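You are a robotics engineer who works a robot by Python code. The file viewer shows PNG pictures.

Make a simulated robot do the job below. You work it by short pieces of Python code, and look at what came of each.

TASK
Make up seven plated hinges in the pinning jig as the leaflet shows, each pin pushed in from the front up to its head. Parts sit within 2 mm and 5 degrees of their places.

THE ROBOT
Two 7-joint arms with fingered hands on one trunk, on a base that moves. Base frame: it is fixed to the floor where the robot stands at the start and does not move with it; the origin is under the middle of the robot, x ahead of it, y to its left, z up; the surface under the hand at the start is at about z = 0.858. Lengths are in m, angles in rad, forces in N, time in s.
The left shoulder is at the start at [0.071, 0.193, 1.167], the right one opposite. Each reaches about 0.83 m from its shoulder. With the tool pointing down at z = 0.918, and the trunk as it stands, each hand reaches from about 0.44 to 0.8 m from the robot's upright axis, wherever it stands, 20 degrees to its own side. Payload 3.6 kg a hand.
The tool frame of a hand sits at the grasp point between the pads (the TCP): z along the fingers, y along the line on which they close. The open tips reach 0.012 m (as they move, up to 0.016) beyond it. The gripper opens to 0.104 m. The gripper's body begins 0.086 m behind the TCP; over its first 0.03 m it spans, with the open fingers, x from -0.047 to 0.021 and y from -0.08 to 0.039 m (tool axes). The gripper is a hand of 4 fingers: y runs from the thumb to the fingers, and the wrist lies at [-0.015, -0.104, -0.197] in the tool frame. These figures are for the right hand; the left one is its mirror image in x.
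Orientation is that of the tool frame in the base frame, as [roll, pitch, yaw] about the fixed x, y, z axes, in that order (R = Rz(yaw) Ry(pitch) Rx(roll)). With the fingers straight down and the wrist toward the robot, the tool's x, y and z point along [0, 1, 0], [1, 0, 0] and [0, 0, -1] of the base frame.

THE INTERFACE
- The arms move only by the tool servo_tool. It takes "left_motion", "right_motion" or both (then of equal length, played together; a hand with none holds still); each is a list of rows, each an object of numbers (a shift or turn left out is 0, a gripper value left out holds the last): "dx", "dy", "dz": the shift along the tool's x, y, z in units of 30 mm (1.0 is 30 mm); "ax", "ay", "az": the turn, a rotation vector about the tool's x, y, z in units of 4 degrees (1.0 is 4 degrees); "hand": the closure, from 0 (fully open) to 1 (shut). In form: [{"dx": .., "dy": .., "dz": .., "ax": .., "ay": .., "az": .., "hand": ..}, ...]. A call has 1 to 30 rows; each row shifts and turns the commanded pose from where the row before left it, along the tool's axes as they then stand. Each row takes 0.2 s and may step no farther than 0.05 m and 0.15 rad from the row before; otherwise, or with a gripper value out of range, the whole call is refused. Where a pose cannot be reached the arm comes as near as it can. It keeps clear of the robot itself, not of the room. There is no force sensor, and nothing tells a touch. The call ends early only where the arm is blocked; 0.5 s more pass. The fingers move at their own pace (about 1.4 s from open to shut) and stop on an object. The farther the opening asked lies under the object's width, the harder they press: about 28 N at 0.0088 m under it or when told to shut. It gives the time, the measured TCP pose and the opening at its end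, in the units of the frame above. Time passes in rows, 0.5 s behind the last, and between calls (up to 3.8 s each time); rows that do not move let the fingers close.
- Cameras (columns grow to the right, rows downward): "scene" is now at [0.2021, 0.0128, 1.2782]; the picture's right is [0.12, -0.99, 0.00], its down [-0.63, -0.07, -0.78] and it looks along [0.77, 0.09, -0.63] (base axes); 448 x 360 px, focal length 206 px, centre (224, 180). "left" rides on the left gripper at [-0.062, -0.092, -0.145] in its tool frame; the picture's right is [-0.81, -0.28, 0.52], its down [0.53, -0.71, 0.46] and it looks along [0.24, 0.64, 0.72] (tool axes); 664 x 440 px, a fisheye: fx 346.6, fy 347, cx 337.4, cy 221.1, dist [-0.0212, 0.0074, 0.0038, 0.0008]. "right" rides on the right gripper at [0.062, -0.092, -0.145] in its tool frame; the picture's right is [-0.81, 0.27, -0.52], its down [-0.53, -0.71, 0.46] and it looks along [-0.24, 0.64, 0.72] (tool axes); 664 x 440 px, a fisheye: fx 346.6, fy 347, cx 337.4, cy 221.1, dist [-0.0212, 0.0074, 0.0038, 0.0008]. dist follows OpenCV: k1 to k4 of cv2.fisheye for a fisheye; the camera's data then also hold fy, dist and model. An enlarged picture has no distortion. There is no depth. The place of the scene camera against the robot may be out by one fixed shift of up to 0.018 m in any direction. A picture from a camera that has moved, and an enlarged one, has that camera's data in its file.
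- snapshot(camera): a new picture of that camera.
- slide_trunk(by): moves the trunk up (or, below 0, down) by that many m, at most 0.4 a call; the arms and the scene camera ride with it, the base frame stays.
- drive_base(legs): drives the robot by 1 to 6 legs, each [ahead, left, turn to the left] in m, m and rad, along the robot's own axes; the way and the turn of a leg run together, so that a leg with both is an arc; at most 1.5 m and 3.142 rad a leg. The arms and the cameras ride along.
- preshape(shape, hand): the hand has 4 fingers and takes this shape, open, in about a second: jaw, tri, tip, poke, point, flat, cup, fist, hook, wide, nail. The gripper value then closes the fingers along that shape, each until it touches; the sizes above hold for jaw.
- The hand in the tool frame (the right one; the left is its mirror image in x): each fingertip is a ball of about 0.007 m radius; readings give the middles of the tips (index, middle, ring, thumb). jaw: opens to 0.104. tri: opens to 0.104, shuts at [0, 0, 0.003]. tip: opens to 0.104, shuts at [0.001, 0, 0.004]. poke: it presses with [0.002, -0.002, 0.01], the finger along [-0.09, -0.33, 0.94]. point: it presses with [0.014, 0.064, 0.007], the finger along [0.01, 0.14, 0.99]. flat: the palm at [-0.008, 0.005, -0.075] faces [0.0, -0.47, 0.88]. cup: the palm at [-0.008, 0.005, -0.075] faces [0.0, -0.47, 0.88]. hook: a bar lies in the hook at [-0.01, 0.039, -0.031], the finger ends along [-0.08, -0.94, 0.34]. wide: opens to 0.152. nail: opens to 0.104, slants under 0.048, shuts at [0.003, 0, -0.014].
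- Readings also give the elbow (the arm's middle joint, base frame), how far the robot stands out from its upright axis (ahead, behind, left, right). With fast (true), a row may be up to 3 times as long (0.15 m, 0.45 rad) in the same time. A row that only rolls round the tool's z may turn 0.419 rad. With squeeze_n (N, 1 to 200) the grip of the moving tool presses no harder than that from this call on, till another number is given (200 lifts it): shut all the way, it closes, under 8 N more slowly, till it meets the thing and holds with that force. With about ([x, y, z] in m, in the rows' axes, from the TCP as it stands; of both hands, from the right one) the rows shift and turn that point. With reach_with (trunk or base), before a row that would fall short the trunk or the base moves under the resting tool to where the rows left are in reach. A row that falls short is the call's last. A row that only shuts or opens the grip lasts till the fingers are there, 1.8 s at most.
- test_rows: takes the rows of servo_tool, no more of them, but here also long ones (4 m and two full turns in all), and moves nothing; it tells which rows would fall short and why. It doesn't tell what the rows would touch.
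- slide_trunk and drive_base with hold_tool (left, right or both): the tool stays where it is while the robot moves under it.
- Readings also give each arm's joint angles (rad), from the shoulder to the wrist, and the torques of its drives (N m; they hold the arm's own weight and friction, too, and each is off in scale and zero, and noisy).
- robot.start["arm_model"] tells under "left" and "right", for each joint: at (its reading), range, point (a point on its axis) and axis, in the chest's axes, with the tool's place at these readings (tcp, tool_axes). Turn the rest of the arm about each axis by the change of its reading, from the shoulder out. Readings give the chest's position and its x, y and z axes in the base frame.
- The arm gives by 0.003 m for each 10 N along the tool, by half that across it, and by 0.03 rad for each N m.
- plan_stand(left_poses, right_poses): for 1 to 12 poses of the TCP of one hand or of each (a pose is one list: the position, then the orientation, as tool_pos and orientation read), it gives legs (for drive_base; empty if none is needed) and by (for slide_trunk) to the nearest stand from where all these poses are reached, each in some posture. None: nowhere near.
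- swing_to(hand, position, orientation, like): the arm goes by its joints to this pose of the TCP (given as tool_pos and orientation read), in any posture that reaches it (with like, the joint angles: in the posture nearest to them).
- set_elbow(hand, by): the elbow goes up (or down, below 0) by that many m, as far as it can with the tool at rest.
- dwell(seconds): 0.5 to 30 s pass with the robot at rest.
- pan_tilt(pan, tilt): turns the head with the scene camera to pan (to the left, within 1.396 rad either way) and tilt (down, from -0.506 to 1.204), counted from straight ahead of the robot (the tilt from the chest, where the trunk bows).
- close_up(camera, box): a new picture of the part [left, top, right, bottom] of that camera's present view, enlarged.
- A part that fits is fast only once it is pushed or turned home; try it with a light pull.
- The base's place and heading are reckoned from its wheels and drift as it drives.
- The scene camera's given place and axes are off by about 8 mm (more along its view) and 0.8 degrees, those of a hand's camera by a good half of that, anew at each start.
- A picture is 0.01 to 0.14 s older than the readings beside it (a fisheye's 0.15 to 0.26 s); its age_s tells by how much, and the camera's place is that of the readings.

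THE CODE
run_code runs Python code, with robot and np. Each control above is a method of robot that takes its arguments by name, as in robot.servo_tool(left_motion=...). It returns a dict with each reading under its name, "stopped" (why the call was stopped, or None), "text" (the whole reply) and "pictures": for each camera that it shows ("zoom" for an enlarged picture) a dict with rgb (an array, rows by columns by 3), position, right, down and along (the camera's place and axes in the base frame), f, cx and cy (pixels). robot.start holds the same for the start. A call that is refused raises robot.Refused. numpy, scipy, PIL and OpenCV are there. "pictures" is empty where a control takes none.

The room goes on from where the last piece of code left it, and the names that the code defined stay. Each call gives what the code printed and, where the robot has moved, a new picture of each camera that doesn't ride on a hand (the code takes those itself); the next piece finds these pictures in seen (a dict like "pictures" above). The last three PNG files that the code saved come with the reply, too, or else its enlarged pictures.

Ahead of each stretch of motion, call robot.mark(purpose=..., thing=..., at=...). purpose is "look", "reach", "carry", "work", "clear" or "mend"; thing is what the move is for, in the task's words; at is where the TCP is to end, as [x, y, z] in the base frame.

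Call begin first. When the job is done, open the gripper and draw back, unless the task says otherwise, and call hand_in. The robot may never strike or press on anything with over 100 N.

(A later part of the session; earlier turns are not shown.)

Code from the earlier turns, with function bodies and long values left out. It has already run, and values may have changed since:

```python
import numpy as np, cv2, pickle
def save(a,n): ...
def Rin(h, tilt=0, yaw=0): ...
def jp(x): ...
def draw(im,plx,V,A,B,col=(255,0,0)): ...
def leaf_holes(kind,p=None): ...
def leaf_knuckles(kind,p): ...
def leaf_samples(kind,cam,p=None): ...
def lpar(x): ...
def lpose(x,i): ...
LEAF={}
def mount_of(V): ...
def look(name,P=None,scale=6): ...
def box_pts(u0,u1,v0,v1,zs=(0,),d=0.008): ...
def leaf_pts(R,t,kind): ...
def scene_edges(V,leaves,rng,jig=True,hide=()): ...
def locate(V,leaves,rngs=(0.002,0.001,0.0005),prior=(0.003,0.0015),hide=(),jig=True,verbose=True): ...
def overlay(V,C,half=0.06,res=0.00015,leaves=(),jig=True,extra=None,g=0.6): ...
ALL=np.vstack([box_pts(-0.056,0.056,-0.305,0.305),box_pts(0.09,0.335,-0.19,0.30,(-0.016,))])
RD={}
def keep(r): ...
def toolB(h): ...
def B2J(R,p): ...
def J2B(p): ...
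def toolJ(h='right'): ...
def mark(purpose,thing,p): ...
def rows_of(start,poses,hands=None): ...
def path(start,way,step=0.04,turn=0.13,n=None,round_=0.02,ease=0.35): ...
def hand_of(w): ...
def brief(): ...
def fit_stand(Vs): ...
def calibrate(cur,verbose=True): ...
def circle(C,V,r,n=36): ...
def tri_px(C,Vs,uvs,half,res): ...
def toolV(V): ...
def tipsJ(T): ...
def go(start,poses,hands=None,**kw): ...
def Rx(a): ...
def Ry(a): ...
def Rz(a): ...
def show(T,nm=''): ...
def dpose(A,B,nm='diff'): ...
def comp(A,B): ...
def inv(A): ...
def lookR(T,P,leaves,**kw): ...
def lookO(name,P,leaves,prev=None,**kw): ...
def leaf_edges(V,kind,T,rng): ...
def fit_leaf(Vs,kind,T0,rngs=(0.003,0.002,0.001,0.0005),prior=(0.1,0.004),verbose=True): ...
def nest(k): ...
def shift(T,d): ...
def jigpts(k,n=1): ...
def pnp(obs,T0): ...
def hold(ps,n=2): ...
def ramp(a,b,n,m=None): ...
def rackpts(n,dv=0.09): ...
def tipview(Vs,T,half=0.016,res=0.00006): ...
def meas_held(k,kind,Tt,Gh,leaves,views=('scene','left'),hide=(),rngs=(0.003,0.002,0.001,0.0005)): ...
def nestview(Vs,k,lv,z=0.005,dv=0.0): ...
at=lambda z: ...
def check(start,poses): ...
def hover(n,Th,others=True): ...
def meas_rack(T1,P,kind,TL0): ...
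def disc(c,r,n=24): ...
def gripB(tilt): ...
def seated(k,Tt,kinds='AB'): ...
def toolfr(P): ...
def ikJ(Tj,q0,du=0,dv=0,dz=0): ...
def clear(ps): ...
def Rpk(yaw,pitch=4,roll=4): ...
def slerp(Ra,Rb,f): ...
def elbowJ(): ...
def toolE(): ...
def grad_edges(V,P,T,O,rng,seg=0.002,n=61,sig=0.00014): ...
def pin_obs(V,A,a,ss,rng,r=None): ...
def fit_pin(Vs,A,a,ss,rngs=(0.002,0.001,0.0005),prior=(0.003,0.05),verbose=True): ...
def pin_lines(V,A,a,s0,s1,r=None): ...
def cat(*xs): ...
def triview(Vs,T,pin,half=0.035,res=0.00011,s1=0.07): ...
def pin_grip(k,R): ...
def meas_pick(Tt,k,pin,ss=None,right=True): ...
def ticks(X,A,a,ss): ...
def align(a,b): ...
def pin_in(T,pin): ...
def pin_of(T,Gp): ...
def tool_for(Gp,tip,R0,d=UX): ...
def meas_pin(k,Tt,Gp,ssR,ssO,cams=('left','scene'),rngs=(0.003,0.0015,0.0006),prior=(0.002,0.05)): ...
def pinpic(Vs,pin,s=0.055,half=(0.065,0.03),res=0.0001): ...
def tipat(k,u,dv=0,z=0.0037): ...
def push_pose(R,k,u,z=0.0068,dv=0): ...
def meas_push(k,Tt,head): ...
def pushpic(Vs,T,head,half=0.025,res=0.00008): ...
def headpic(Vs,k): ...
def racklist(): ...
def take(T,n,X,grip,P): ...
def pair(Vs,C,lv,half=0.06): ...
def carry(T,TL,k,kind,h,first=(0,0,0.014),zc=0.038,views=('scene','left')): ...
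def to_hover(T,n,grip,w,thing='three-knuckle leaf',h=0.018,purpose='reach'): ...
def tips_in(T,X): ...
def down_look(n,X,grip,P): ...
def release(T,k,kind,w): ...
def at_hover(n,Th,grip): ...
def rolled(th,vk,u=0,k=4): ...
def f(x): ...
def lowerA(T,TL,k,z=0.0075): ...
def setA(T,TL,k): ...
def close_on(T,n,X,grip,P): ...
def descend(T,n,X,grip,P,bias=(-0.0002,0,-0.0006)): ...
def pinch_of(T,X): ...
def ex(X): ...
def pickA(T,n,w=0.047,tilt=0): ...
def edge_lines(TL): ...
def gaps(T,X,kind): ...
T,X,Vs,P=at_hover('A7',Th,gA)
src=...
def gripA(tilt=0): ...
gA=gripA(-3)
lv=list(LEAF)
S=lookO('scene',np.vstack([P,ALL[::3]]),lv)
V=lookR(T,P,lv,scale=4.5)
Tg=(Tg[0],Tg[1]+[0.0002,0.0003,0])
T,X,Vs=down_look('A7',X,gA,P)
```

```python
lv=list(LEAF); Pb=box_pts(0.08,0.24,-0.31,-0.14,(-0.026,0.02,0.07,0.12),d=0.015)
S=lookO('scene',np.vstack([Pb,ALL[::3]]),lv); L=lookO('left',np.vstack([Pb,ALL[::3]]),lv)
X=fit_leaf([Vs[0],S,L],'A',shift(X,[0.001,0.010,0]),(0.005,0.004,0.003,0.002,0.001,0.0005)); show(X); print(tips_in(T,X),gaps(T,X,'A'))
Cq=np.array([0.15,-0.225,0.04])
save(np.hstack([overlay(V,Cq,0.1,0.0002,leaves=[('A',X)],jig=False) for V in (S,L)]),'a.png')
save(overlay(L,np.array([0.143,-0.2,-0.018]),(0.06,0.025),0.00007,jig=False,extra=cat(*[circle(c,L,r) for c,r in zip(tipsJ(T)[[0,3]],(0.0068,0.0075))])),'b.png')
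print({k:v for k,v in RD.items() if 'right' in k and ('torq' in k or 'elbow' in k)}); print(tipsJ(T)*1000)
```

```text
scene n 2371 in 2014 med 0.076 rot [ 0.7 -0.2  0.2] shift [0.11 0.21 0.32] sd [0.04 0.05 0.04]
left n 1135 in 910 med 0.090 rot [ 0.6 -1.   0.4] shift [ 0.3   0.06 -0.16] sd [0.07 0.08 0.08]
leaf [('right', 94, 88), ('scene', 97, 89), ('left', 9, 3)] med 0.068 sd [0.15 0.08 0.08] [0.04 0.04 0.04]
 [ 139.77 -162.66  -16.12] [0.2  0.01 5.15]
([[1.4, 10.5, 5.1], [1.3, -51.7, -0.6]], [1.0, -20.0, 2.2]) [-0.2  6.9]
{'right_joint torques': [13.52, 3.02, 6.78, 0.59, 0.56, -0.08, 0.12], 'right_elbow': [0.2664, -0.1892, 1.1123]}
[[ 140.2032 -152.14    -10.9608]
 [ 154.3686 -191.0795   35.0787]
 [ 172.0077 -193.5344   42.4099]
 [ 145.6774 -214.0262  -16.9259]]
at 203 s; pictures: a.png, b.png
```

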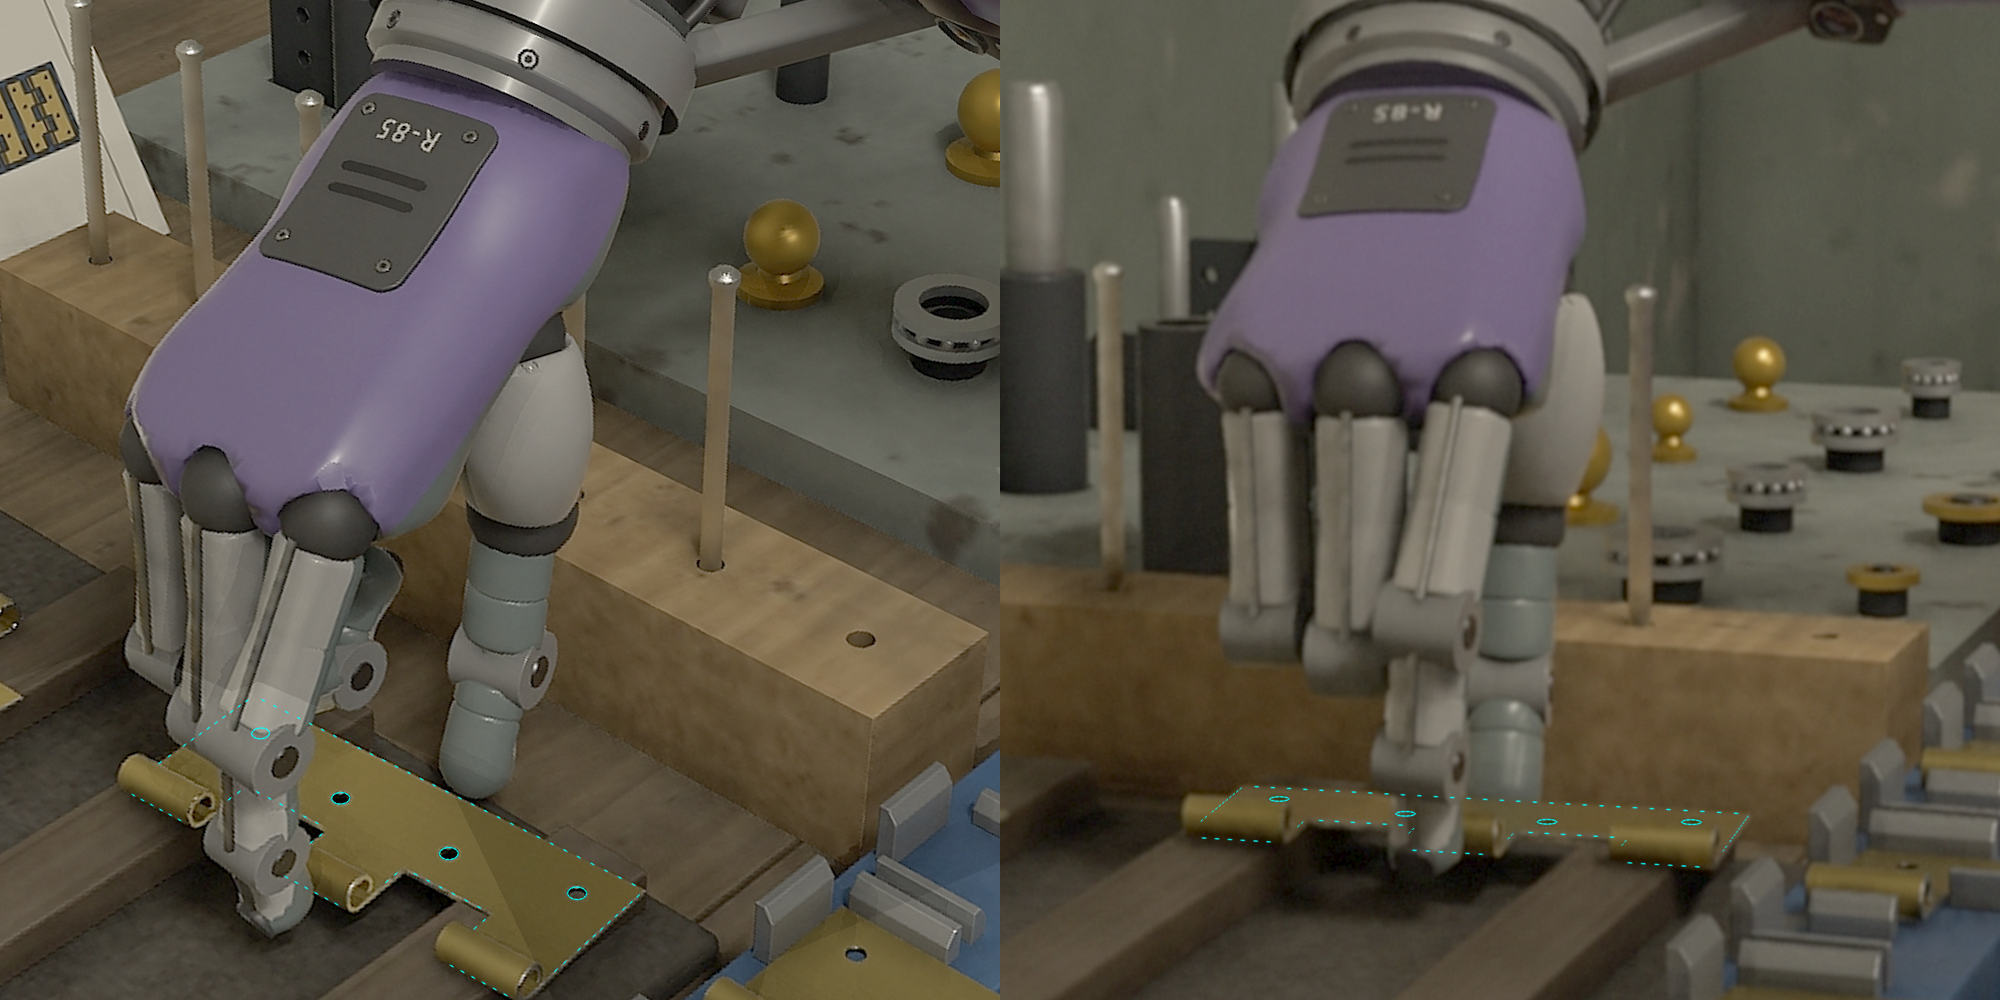

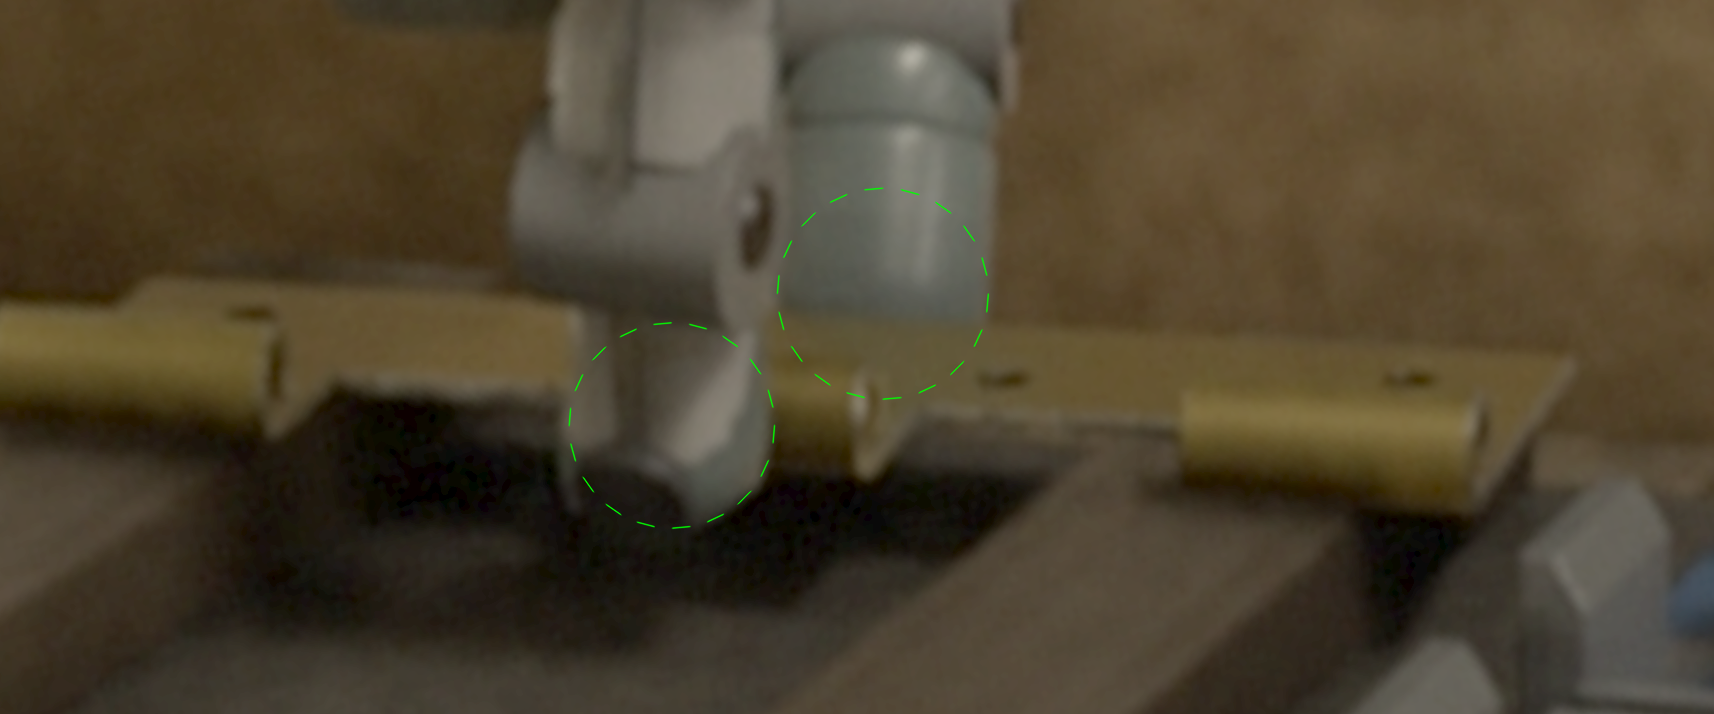

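```python
Tg=comp(X,gA); dpose(Tg,T,'move'); Tg=(T[0],Tg[1]+[0.0002,-0.0005,0.0])
go(T,hold(path(T,[Tg],n=3,ease=0.7),4)); brief()
T,X,Vs=down_look('A7',X,gA,P); print('gaps',gaps(T,X,'A'))
save(pair(Vs,X[1]+[0,-0.017,0],[('A',X)]),'a.png'); save(tipview(Vs,T),'b.png')
```

```text
move [-1.46  3.71 -0.42] [-0.26 -0.21  0.14]
t 204.2 tcpJ [ 140.9 -182.    -8.4] rpy [ 173.4   -3.  -174.7] w 0.0473 q [1.763, 1.042, -1.44, 1.166, 2.25, -1.461, -1.644]
 tips [[-0.0003, 0.0306, 0.0042], [-0.0082, -0.0038, -0.0467], [-0.0251, -0.0069, -0.0554], [-0.0002, -0.032, 0.0024]]
scene n 2388 in 2024 med 0.076 rot [ 0.5 -0.2  0.2] shift [0.14 0.23 0.33] sd [0.03 0.05 0.04]
right n 504 in 459 med 0.063 rot [ 2.5  3.1 -2.5] shift [ 0.76 -2.1   0.05] sd [0.14 0.05 0.08]
tool err [ 0.6  -1.86  0.18] [ 0.14  0.18 -0.14]
vs reading [ 1.25  0.43 -0.28] [-0.06  0.14  0.09]
leaf [('right', 90, 89), ('scene', 92, 89)] med 0.054 sd [0.16 0.08 0.08] [0.04 0.04 0.05]
leaf moved [ 0.01 -0.01 -0.04] [-0.07  0.03  0.02]
tips, pinch in leaf ([[0.7, 12.4, 4.9], [0.5, -50.0, -0.3]], [0.3, -18.1, 2.0])
gaps [1.8 5.3]
at 204 s; pictures: scene, a.png, b.png
```

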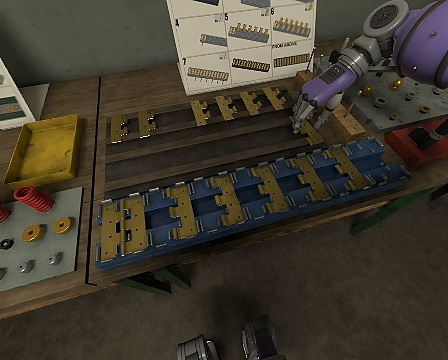

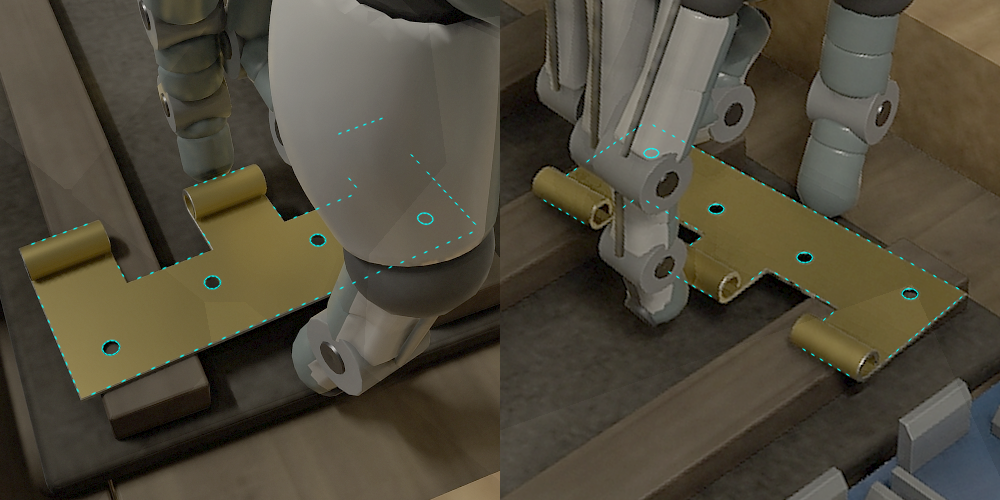

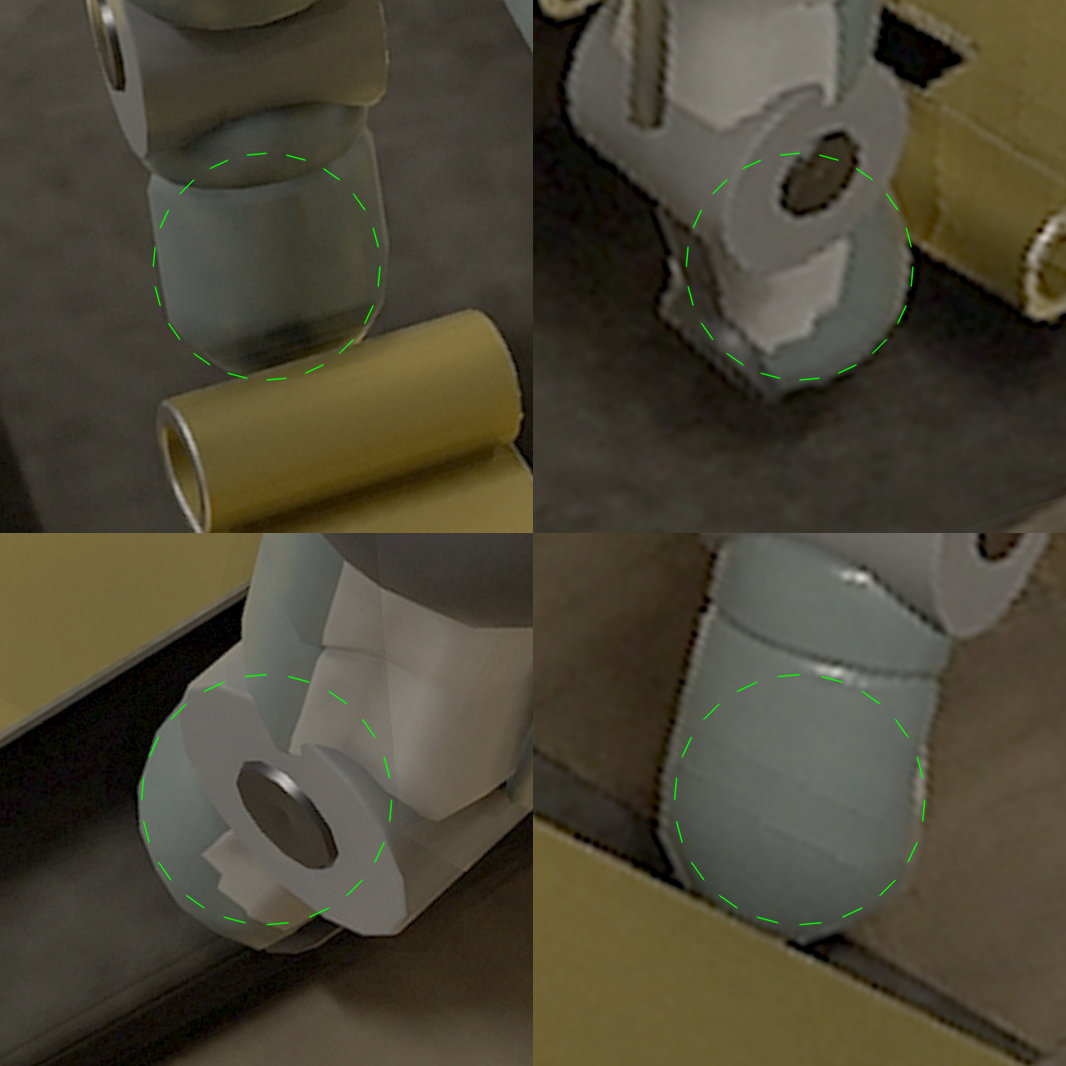

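```python
Tg=(T[0],T[1]+[-0.0004,0.0019,-0.0003])
go(T,hold(path(T,[Tg],n=2,ease=0.5),4)); brief()
T,X,Vs=down_look('A7',X,gA,P); print('gaps',gaps(T,X,'A'))
p=pinch_of(T,X)
if abs(p[0])<0.7 and 1.45<p[2]<2.1 and -17.0<p[1]<-15.5:
    go(T,[T]*4,[1.0,None,None,None],squeeze_n=5); brief()
    T,TL,Vs=down_look('A7',X,comp(inv(X),T),P)
else: TL=X; print('not closed')
save(pair(Vs,X[1]+[0,-0.017,0],[('A',TL)]),'a.png'); save(tipview(Vs,T),'b.png')
```

```text
t 205.5 tcpJ [ 140.4 -179.6   -8.7] rpy [ 173.5   -3.1 -174.6] w 0.0473 q [1.761, 1.044, -1.438, 1.178, 2.248, -1.456, -1.637]
 tips [[-0.0003, 0.0306, 0.0042], [-0.0082, -0.0038, -0.0467], [-0.0251, -0.0069, -0.0554], [-0.0002, -0.032, 0.0024]]
scene n 2393 in 2023 med 0.077 rot [ 0.6 -0.3  0.1] shift [0.16 0.2  0.34] sd [0.03 0.05 0.04]
right n 498 in 458 med 0.063 rot [ 2.4  3.1 -2.3] shift [-0.27 -0.35  0.14] sd [0.14 0.05 0.08]
tool err [-0.45 -0.13  0.25] [ 0.14  0.18 -0.13]
vs reading [ 0.67 -0.2   0.08] [-0.02  0.12  0.01]
leaf [('right', 91, 91), ('scene', 94, 88)] med 0.056 sd [0.16 0.09 0.08] [0.04 0.04 0.05]
leaf moved [-0.02  0.    0.01] [ 0.01 -0.01 -0.  ]
tips, pinch in leaf ([[-0.2, 14.2, 4.9], [-0.4, -48.2, -0.3]], [-0.5, -16.3, 2.0])
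gaps [3.6 3.5]
t 207.4 tcpJ [ 140.5 -179.7   -9.8] rpy [ 173.3   -3.1 -174.7] w 0.0283 q [1.758, 1.044, -1.438, 1.175, 2.251, -1.454, -1.641]
 tips [[0.0002, 0.0166, 0.0029], [-0.0081, -0.0027, -0.0566], [-0.0242, -0.0058, -0.0629], [0.0002, -0.0185, 0.0026]]
scene n 2393 in 2029 med 0.075 rot [ 0.5 -0.4  0.2] shift [0.07 0.29 0.29] sd [0.03 0.05 0.04]
right n 495 in 453 med 0.059 rot [ 3.   0.1 -0.5] shift [ 0.04 -0.12 -1.37] sd [0.14 0.05 0.08]
tool err [ 0.07  0.28 -1.05] [ 0.17  0.01 -0.03]
vs reading [0.62 0.15 0.03] [-0.07  0.11  0.05]
leaf [('right', 28, 23), ('scene', 4, 3)] med 0.065 sd [0.77 0.51 0.39] [0.12 0.18 0.25]
leaf moved [-0.26 -1.66  0.31] [-3.18  0.96  1.16]
tips, pinch in leaf ([[-0.2, 1.9, 3.4], [-0.9, -32.8, -2.1]], [-0.3, -14.4, -0.1])
at 207 s; pictures: scene, a.png, b.png
```

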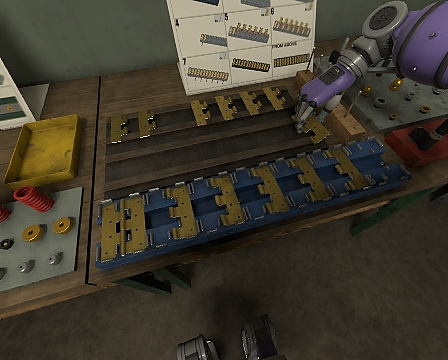

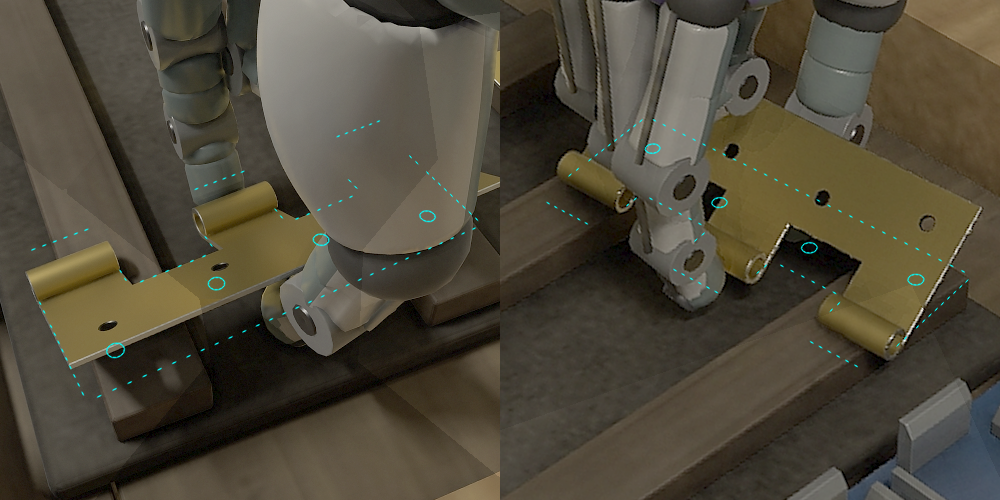

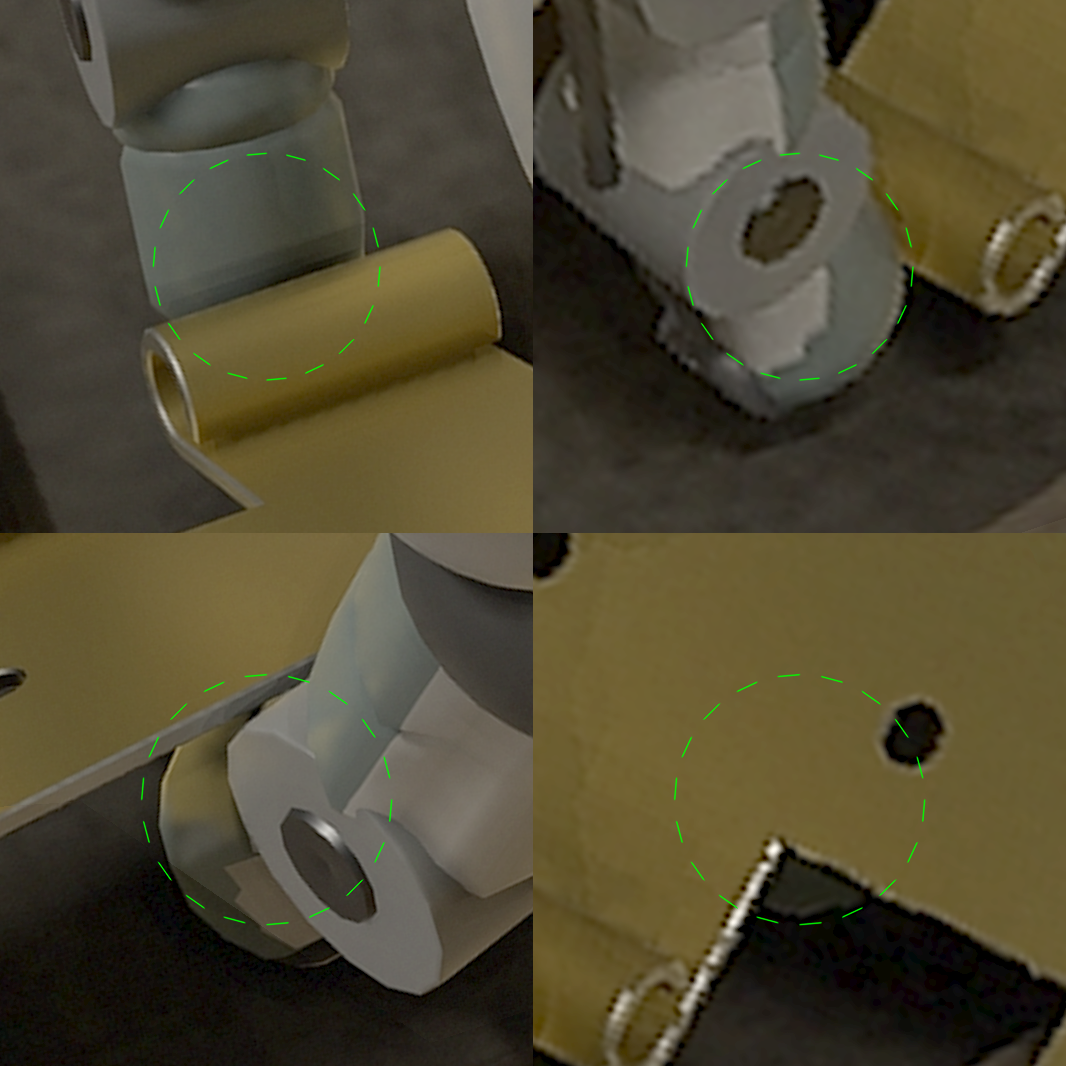

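```python
src='''
def gripA(tilt=0):
    R=Rx(5.0)@Rin('right',tilt); return R,np.array([-0.0001,-0.0165,0.0024])-R@[0,0,0.0037]
'''
open('/workdir/runs/start0/lib32.py','w').write(src); exec(src); gA=gripA(-3)
Tg=comp(X,gA); dpose(Tg,T,'move'); Tg=shift(Tg,[0,0,-0.0004])
go(T,hold(path(T,[Tg],n=7,ease=0.3),6),[hand_of(w) for w in np.linspace(0.026,0.049,7)]+[None]*6,squeeze_n=200); brief()
lv=list(LEAF); S=lookO('scene',np.vstack([P,ALL[::3]]),lv); V=lookR(Tg,P,lv,scale=4.5); T=toolV(V); Vs=[V,S]
X=fit_leaf(Vs,'A',shift(X,[0,-0.001,0]),(0.005,0.004,0.003,0.002,0.001,0.0005)); show(X,'leaf'); dpose(T,comp(X,gA),'tool vs grip'); print(tips_in(T,X),gaps(T,X,'A'))
save(pair(Vs,X[1]+[0,-0.017,0],[('A',X)]),'a.png'); save(tipview(Vs,T),'b.png')
```

```text
move [ 0.38 -0.38  1.47] [-1.49 -0.3   0.16]
t 210.2 tcpJ [ 140.2 -179.5  -10.1] rpy [ 174.9   -2.6 -174.3] w 0.0483 q [1.77, 1.049, -1.443, 1.204, 2.22, -1.443, -1.621]
 tips [[-0.0002, 0.0311, 0.0036], [-0.0088, -0.0031, -0.0469], [-0.0253, -0.0075, -0.0548], [-0.0004, -0.032, 0.0028]]
scene n 2389 in 2015 med 0.079 rot [ 0.6 -0.3  0.1] shift [0.1  0.25 0.31] sd [0.03 0.05 0.04]
right n 501 in 445 med 0.062 rot [-3.7 -4.8  5.2] shift [-0.08  0.8   0.05] sd [0.14 0.05 0.08]
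leaf [('right', 91, 89), ('scene', 94, 92)] med 0.060 sd [0.15 0.09 0.09] [0.04 0.04 0.05]
leaf [ 137.41 -165.13  -16.15] [ 0.12  0.04 11.15]
tool vs grip [ 0.67  2.73 -0.52] [-0.18 -0.28 -5.68]
([[4.4, 16.9, 4.6], [-1.6, -45.8, 0.1]], [1.1, -14.0, 1.9]) [6.2 1. ]
at 210 s; pictures: scene, a.png, b.png
```

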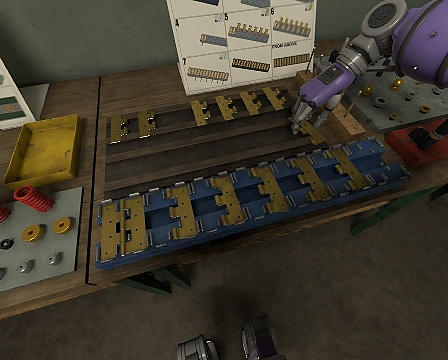

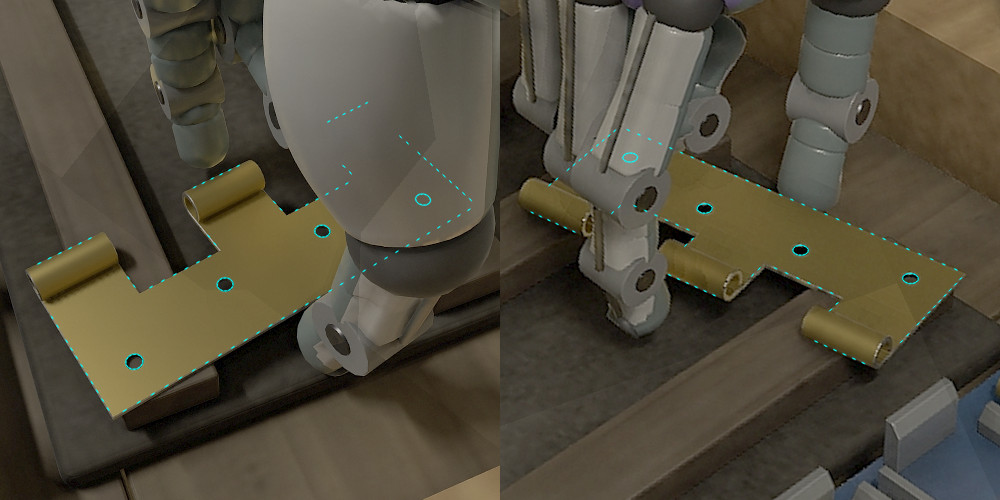

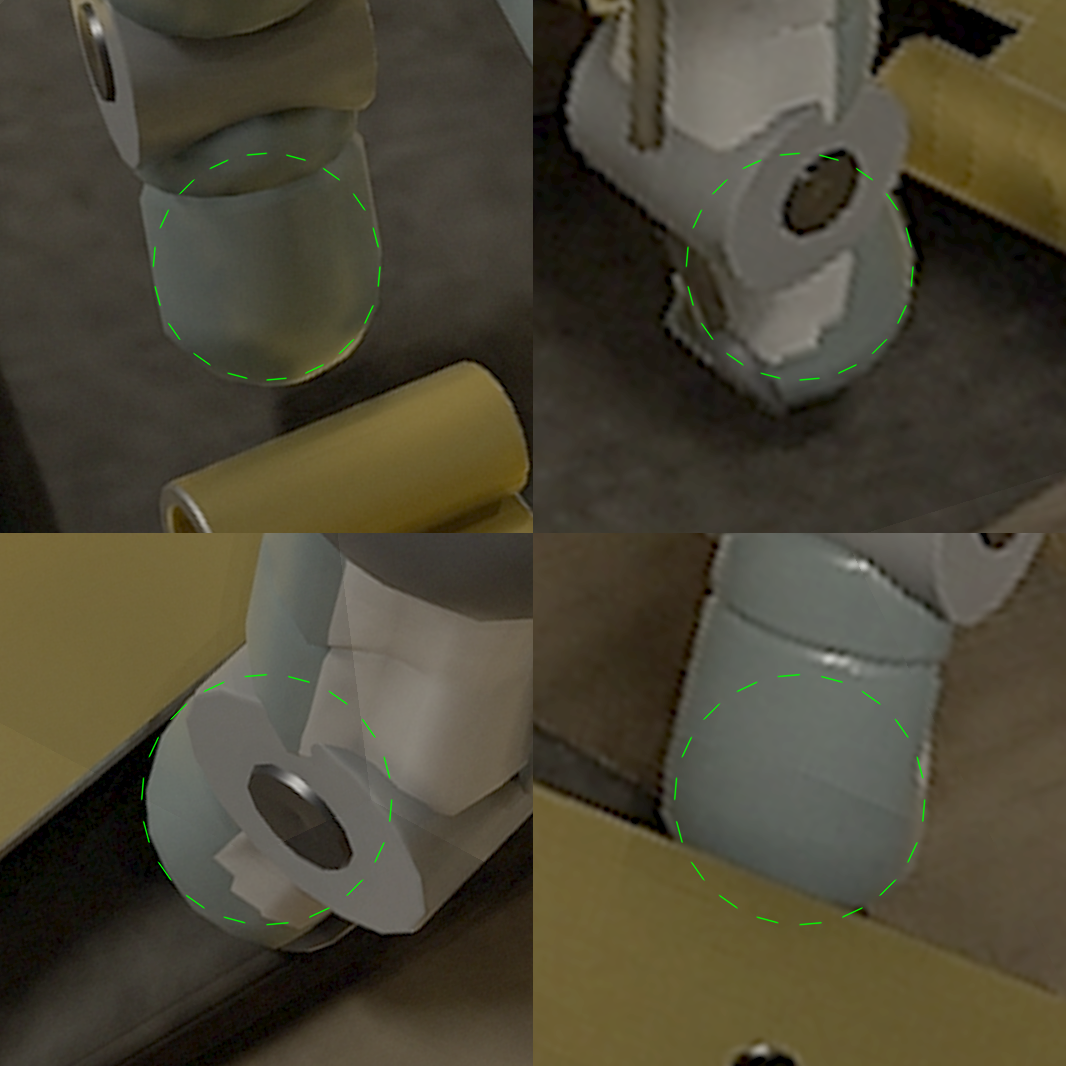

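```python
src='''
def gripA(tilt=0):
    R=Rx(5.1)@Rin('right',tilt); return R,np.array([-0.0001,-0.0165,0.0021])-R@[0,0,0.0037]
'''
open('/workdir/runs/start0/lib32.py','w').write(src); exec(src); gA=gripA(-2)
Tg=comp(X,gA); dpose(Tg,T,'move'); Tg=shift(Tg,[0,-0.0008,0.0])
ps=hold(path(T,[Tg],n=5,ease=0.6),4); assert check(T,ps)
go(T,ps); brief()
T,X,Vs=down_look('A7',X,gA,P); print('gaps',gaps(T,X,'A'))
Xr=fit_leaf(Vs[:1],'A',X,(0.001,0.0005)); print('right camera alone',tips_in(T,Xr))
save(pair(Vs,X[1]+[0,-0.017,0],[('A',X)]),'a.png'); save(tipview(Vs,T),'b.png')
```

```text
move [-0.73 -2.75  0.22] [ 0.42 -0.69  5.59]
t 212.1 tcpJ [ 139.3 -181.9   -8.5] rpy [ 174.8   -2.  -168.9] w 0.0483 q [1.772, 1.019, -1.435, 1.155, 2.21, -1.515, -1.709]
 tips [[-0.0002, 0.0311, 0.0036], [-0.0088, -0.0031, -0.0469], [-0.0253, -0.0075, -0.0548], [-0.0004, -0.032, 0.0028]]
scene n 2387 in 2009 med 0.077 rot [ 0.6 -0.3  0.1] shift [0.1  0.26 0.3 ] sd [0.03 0.05 0.04]
right n 505 in 464 med 0.061 rot [-1.5  1.2 -5.3] shift [-0.83 -0.21  0.49] sd [0.15 0.05 0.08]
tool err [-0.42 -0.63  0.27] [-0.08  0.07 -0.3 ]
vs reading [ 1.16 -0.87  0.29] [-0.05  0.12 -0.08]
leaf [('right', 91, 86), ('scene', 89, 87)] med 0.056 sd [0.15 0.09 0.09] [0.04 0.04 0.05]
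leaf moved [-0.   -0.02  0.02] [ 0.06  0.02 -0.01]
tips, pinch in leaf ([[-0.3, 14.0, 5.2], [-0.4, -49.0, 0.5]], [-0.6, -17.0, 2.4])
gaps [3.3 4.2]
leaf [('right', 91, 90)] med 0.065 sd [0.47 0.4  0.3 ] [0.08 0.29 0.36]
right camera alone ([[-0.2, 14.1, 5.0], [-0.3, -48.8, 0.1]], [-0.6, -16.8, 2.1])
at 212 s; pictures: scene, a.png, b.png
```

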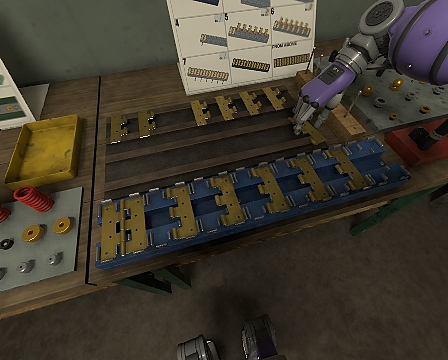

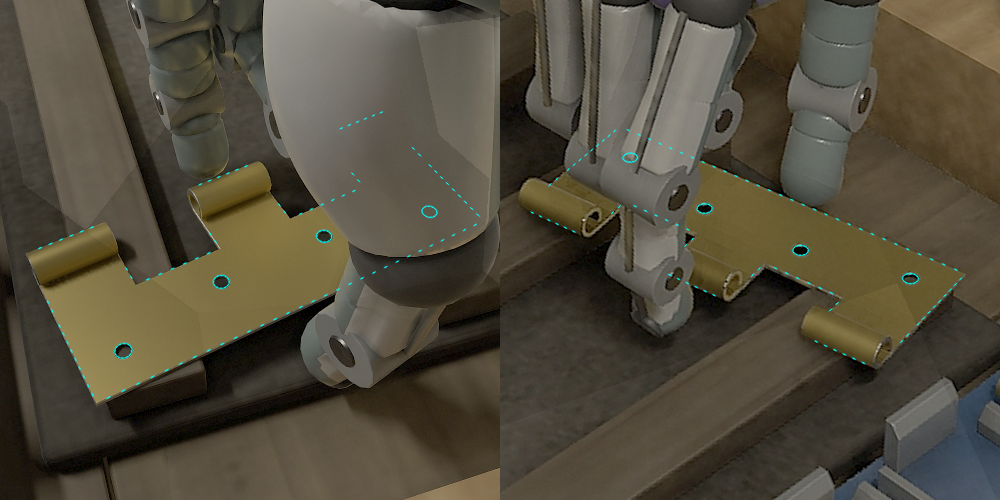

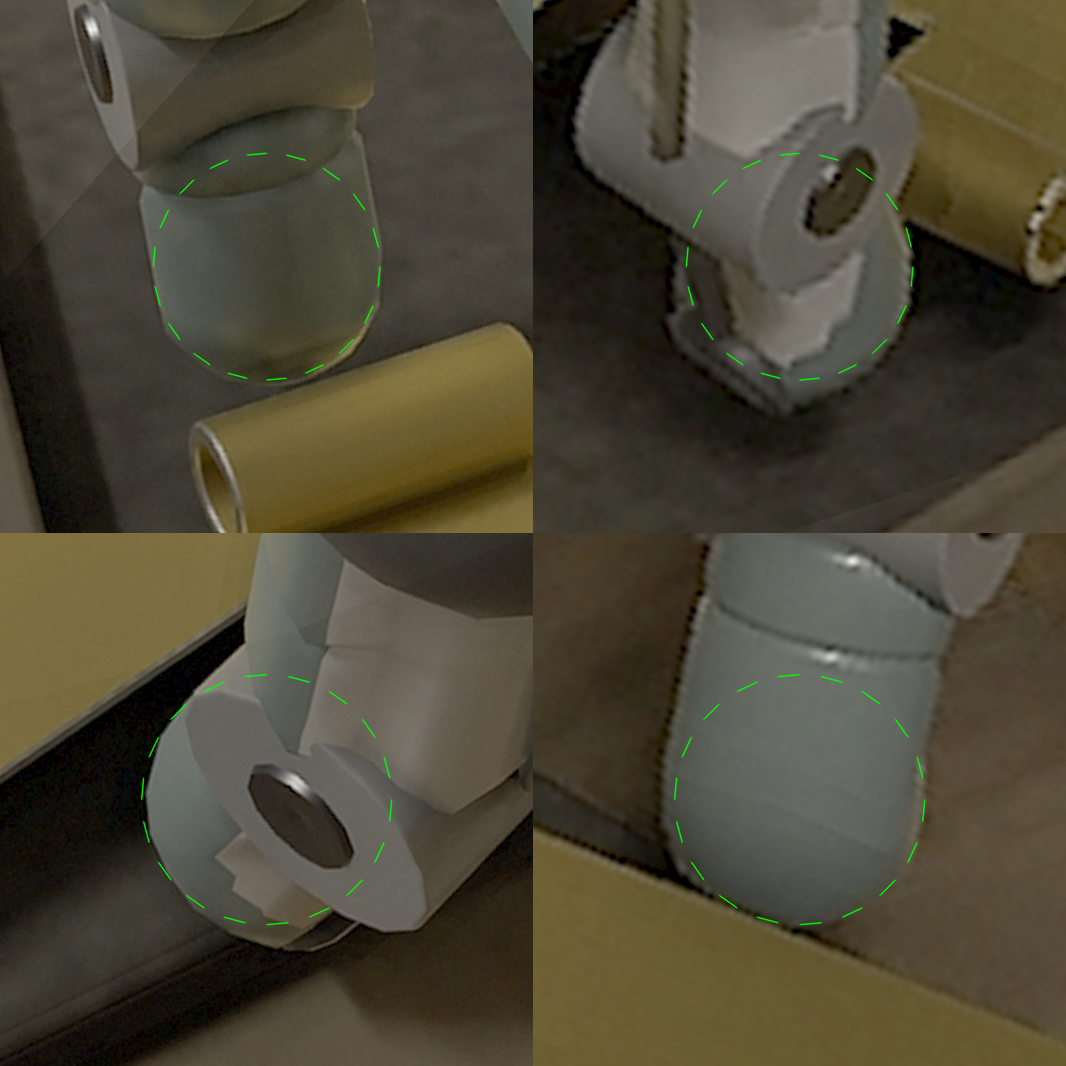

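```python
go(T,[T]*9,[1.0]+[None]*8,squeeze_n=5); brief()
T,TL,Vs=down_look('A7',X,comp(inv(X),T),P)
save(pair(Vs,X[1]+[0,-0.017,0],[('A',TL)]),'a.png'); save(tipview(Vs,T),'b.png')
```

```text
t 214.7 tcpJ [ 139.2 -181.9   -8.5] rpy [ 174.8   -2.  -168.9] w 0.0371 q [1.772, 1.019, -1.435, 1.155, 2.21, -1.515, -1.709]
 tips [[-0.0001, 0.0251, 0.0035], [-0.0072, -0.0035, -0.0573], [-0.025, -0.0048, -0.0644], [0.0001, -0.0274, 0.003]]
scene n 2385 in 2020 med 0.077 rot [ 0.6 -0.3  0.1] shift [0.17 0.28 0.31] sd [0.03 0.05 0.04]
right n 504 in 464 med 0.062 rot [-0.1  0.1 -0.6] shift [-0.05  0.01  0.09] sd [0.15 0.05 0.08]
tool err [ 0.01 -0.03  0.07] [-0.01  0.   -0.04]
vs reading [ 1.27 -0.88  0.36] [-0.05  0.13 -0.11]
leaf [('right', 91, 85), ('scene', 86, 80)] med 0.060 sd [0.17 0.09 0.08] [0.04 0.04 0.05]
leaf moved [ 0.05 -0.57  0.  ] [ 0.07  0.04 -0.03]
tips, pinch in leaf ([[-0.3, 8.5, 4.8], [-0.8, -43.8, 0.8]], [-0.6, -16.5, 2.5])
at 215 s; pictures: scene, a.png, b.png
```

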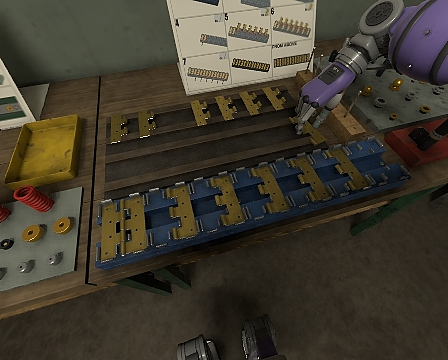

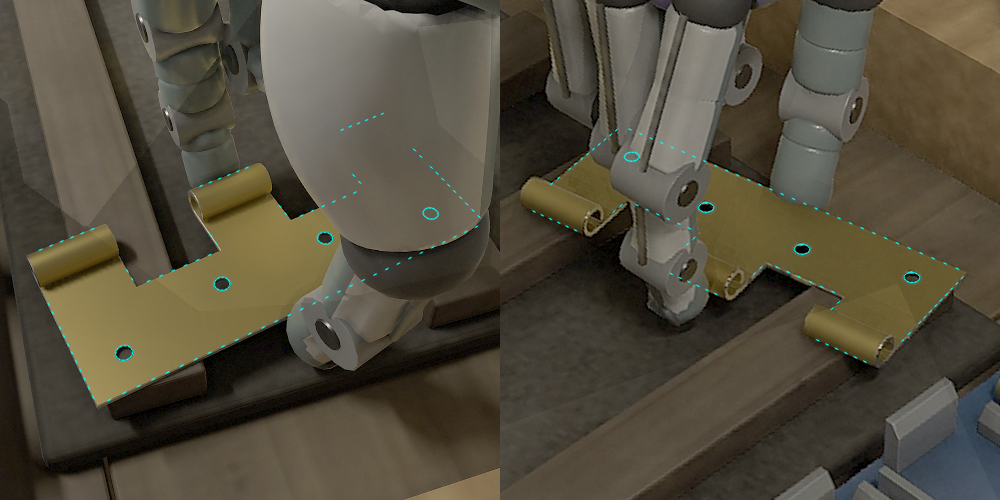

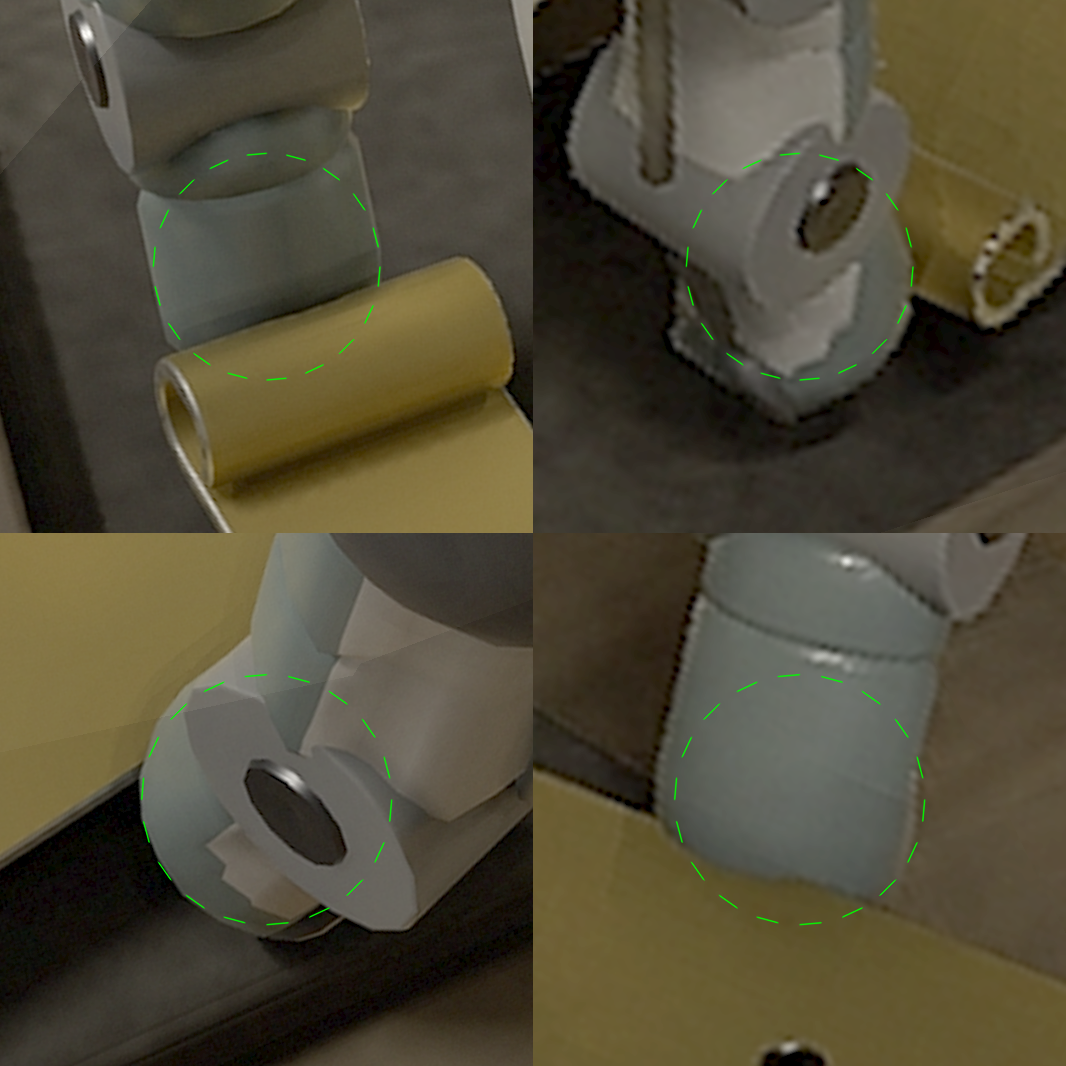

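```python
mark('carry','three-knuckle leaf to nest 7',nest(7)[1]+[0,-0.017,0.012])
Gh=comp(inv(T),TL); T1=shift(T,[0,0,0.0045])
go(T,hold([shift(T,[0,0,z]) for z in (0.0007,0.0017,0.003,0.0045)],3)); brief()
T,TL,Vs=down_look('A7',comp(T1,Gh),inv(Gh),P); dpose(TL,comp(T,Gh),'slip')
save(pair(Vs,X[1]+[0,-0.017,0],[('A',TL)]),'a.png'); save(tipview(Vs,T),'b.png')
```

```text
t 216.2 tcpJ [ 140.2 -182.6   -2.4] rpy [ 174.9   -2.  -169. ] w 0.0348 q [1.782, 1.023, -1.429, 1.161, 2.208, -1.525, -1.7]
 tips [[0.0002, 0.0217, 0.0031], [-0.0072, -0.0035, -0.0573], [-0.025, -0.0048, -0.0644], [-0.0005, -0.022, 0.0018]]
scene n 2385 in 2031 med 0.080 rot [ 0.7 -0.3  0.2] shift [0.14 0.18 0.36] sd [0.03 0.05 0.04]
right n 554 in 495 med 0.063 rot [-1.1 -1.2  0.1] shift [ 0.41 -0.34  2.07] sd [0.13 0.04 0.07]
tool err [ 0.57 -0.49  2.  ] [-0.06 -0.07  0.  ]
vs reading [ 0.86 -0.67  0.74] [-0.    0.08  0.  ]
leaf [('right', 78, 76), ('scene', 87, 86)] med 0.048 sd [0.15 0.09 0.09] [0.05 0.04 0.05]
leaf moved [ 0.93 -3.33  2.06] [9.92 1.83 0.76]
tips, pinch in leaf ([[-0.3, 8.7, 3.4], [-0.4, -34.7, 8.6]], [-0.5, -13.0, 4.7])
slip [ 0.35 -2.83  0.08] [9.98 1.9  0.76]
at 216 s; pictures: scene, a.png, b.png
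```

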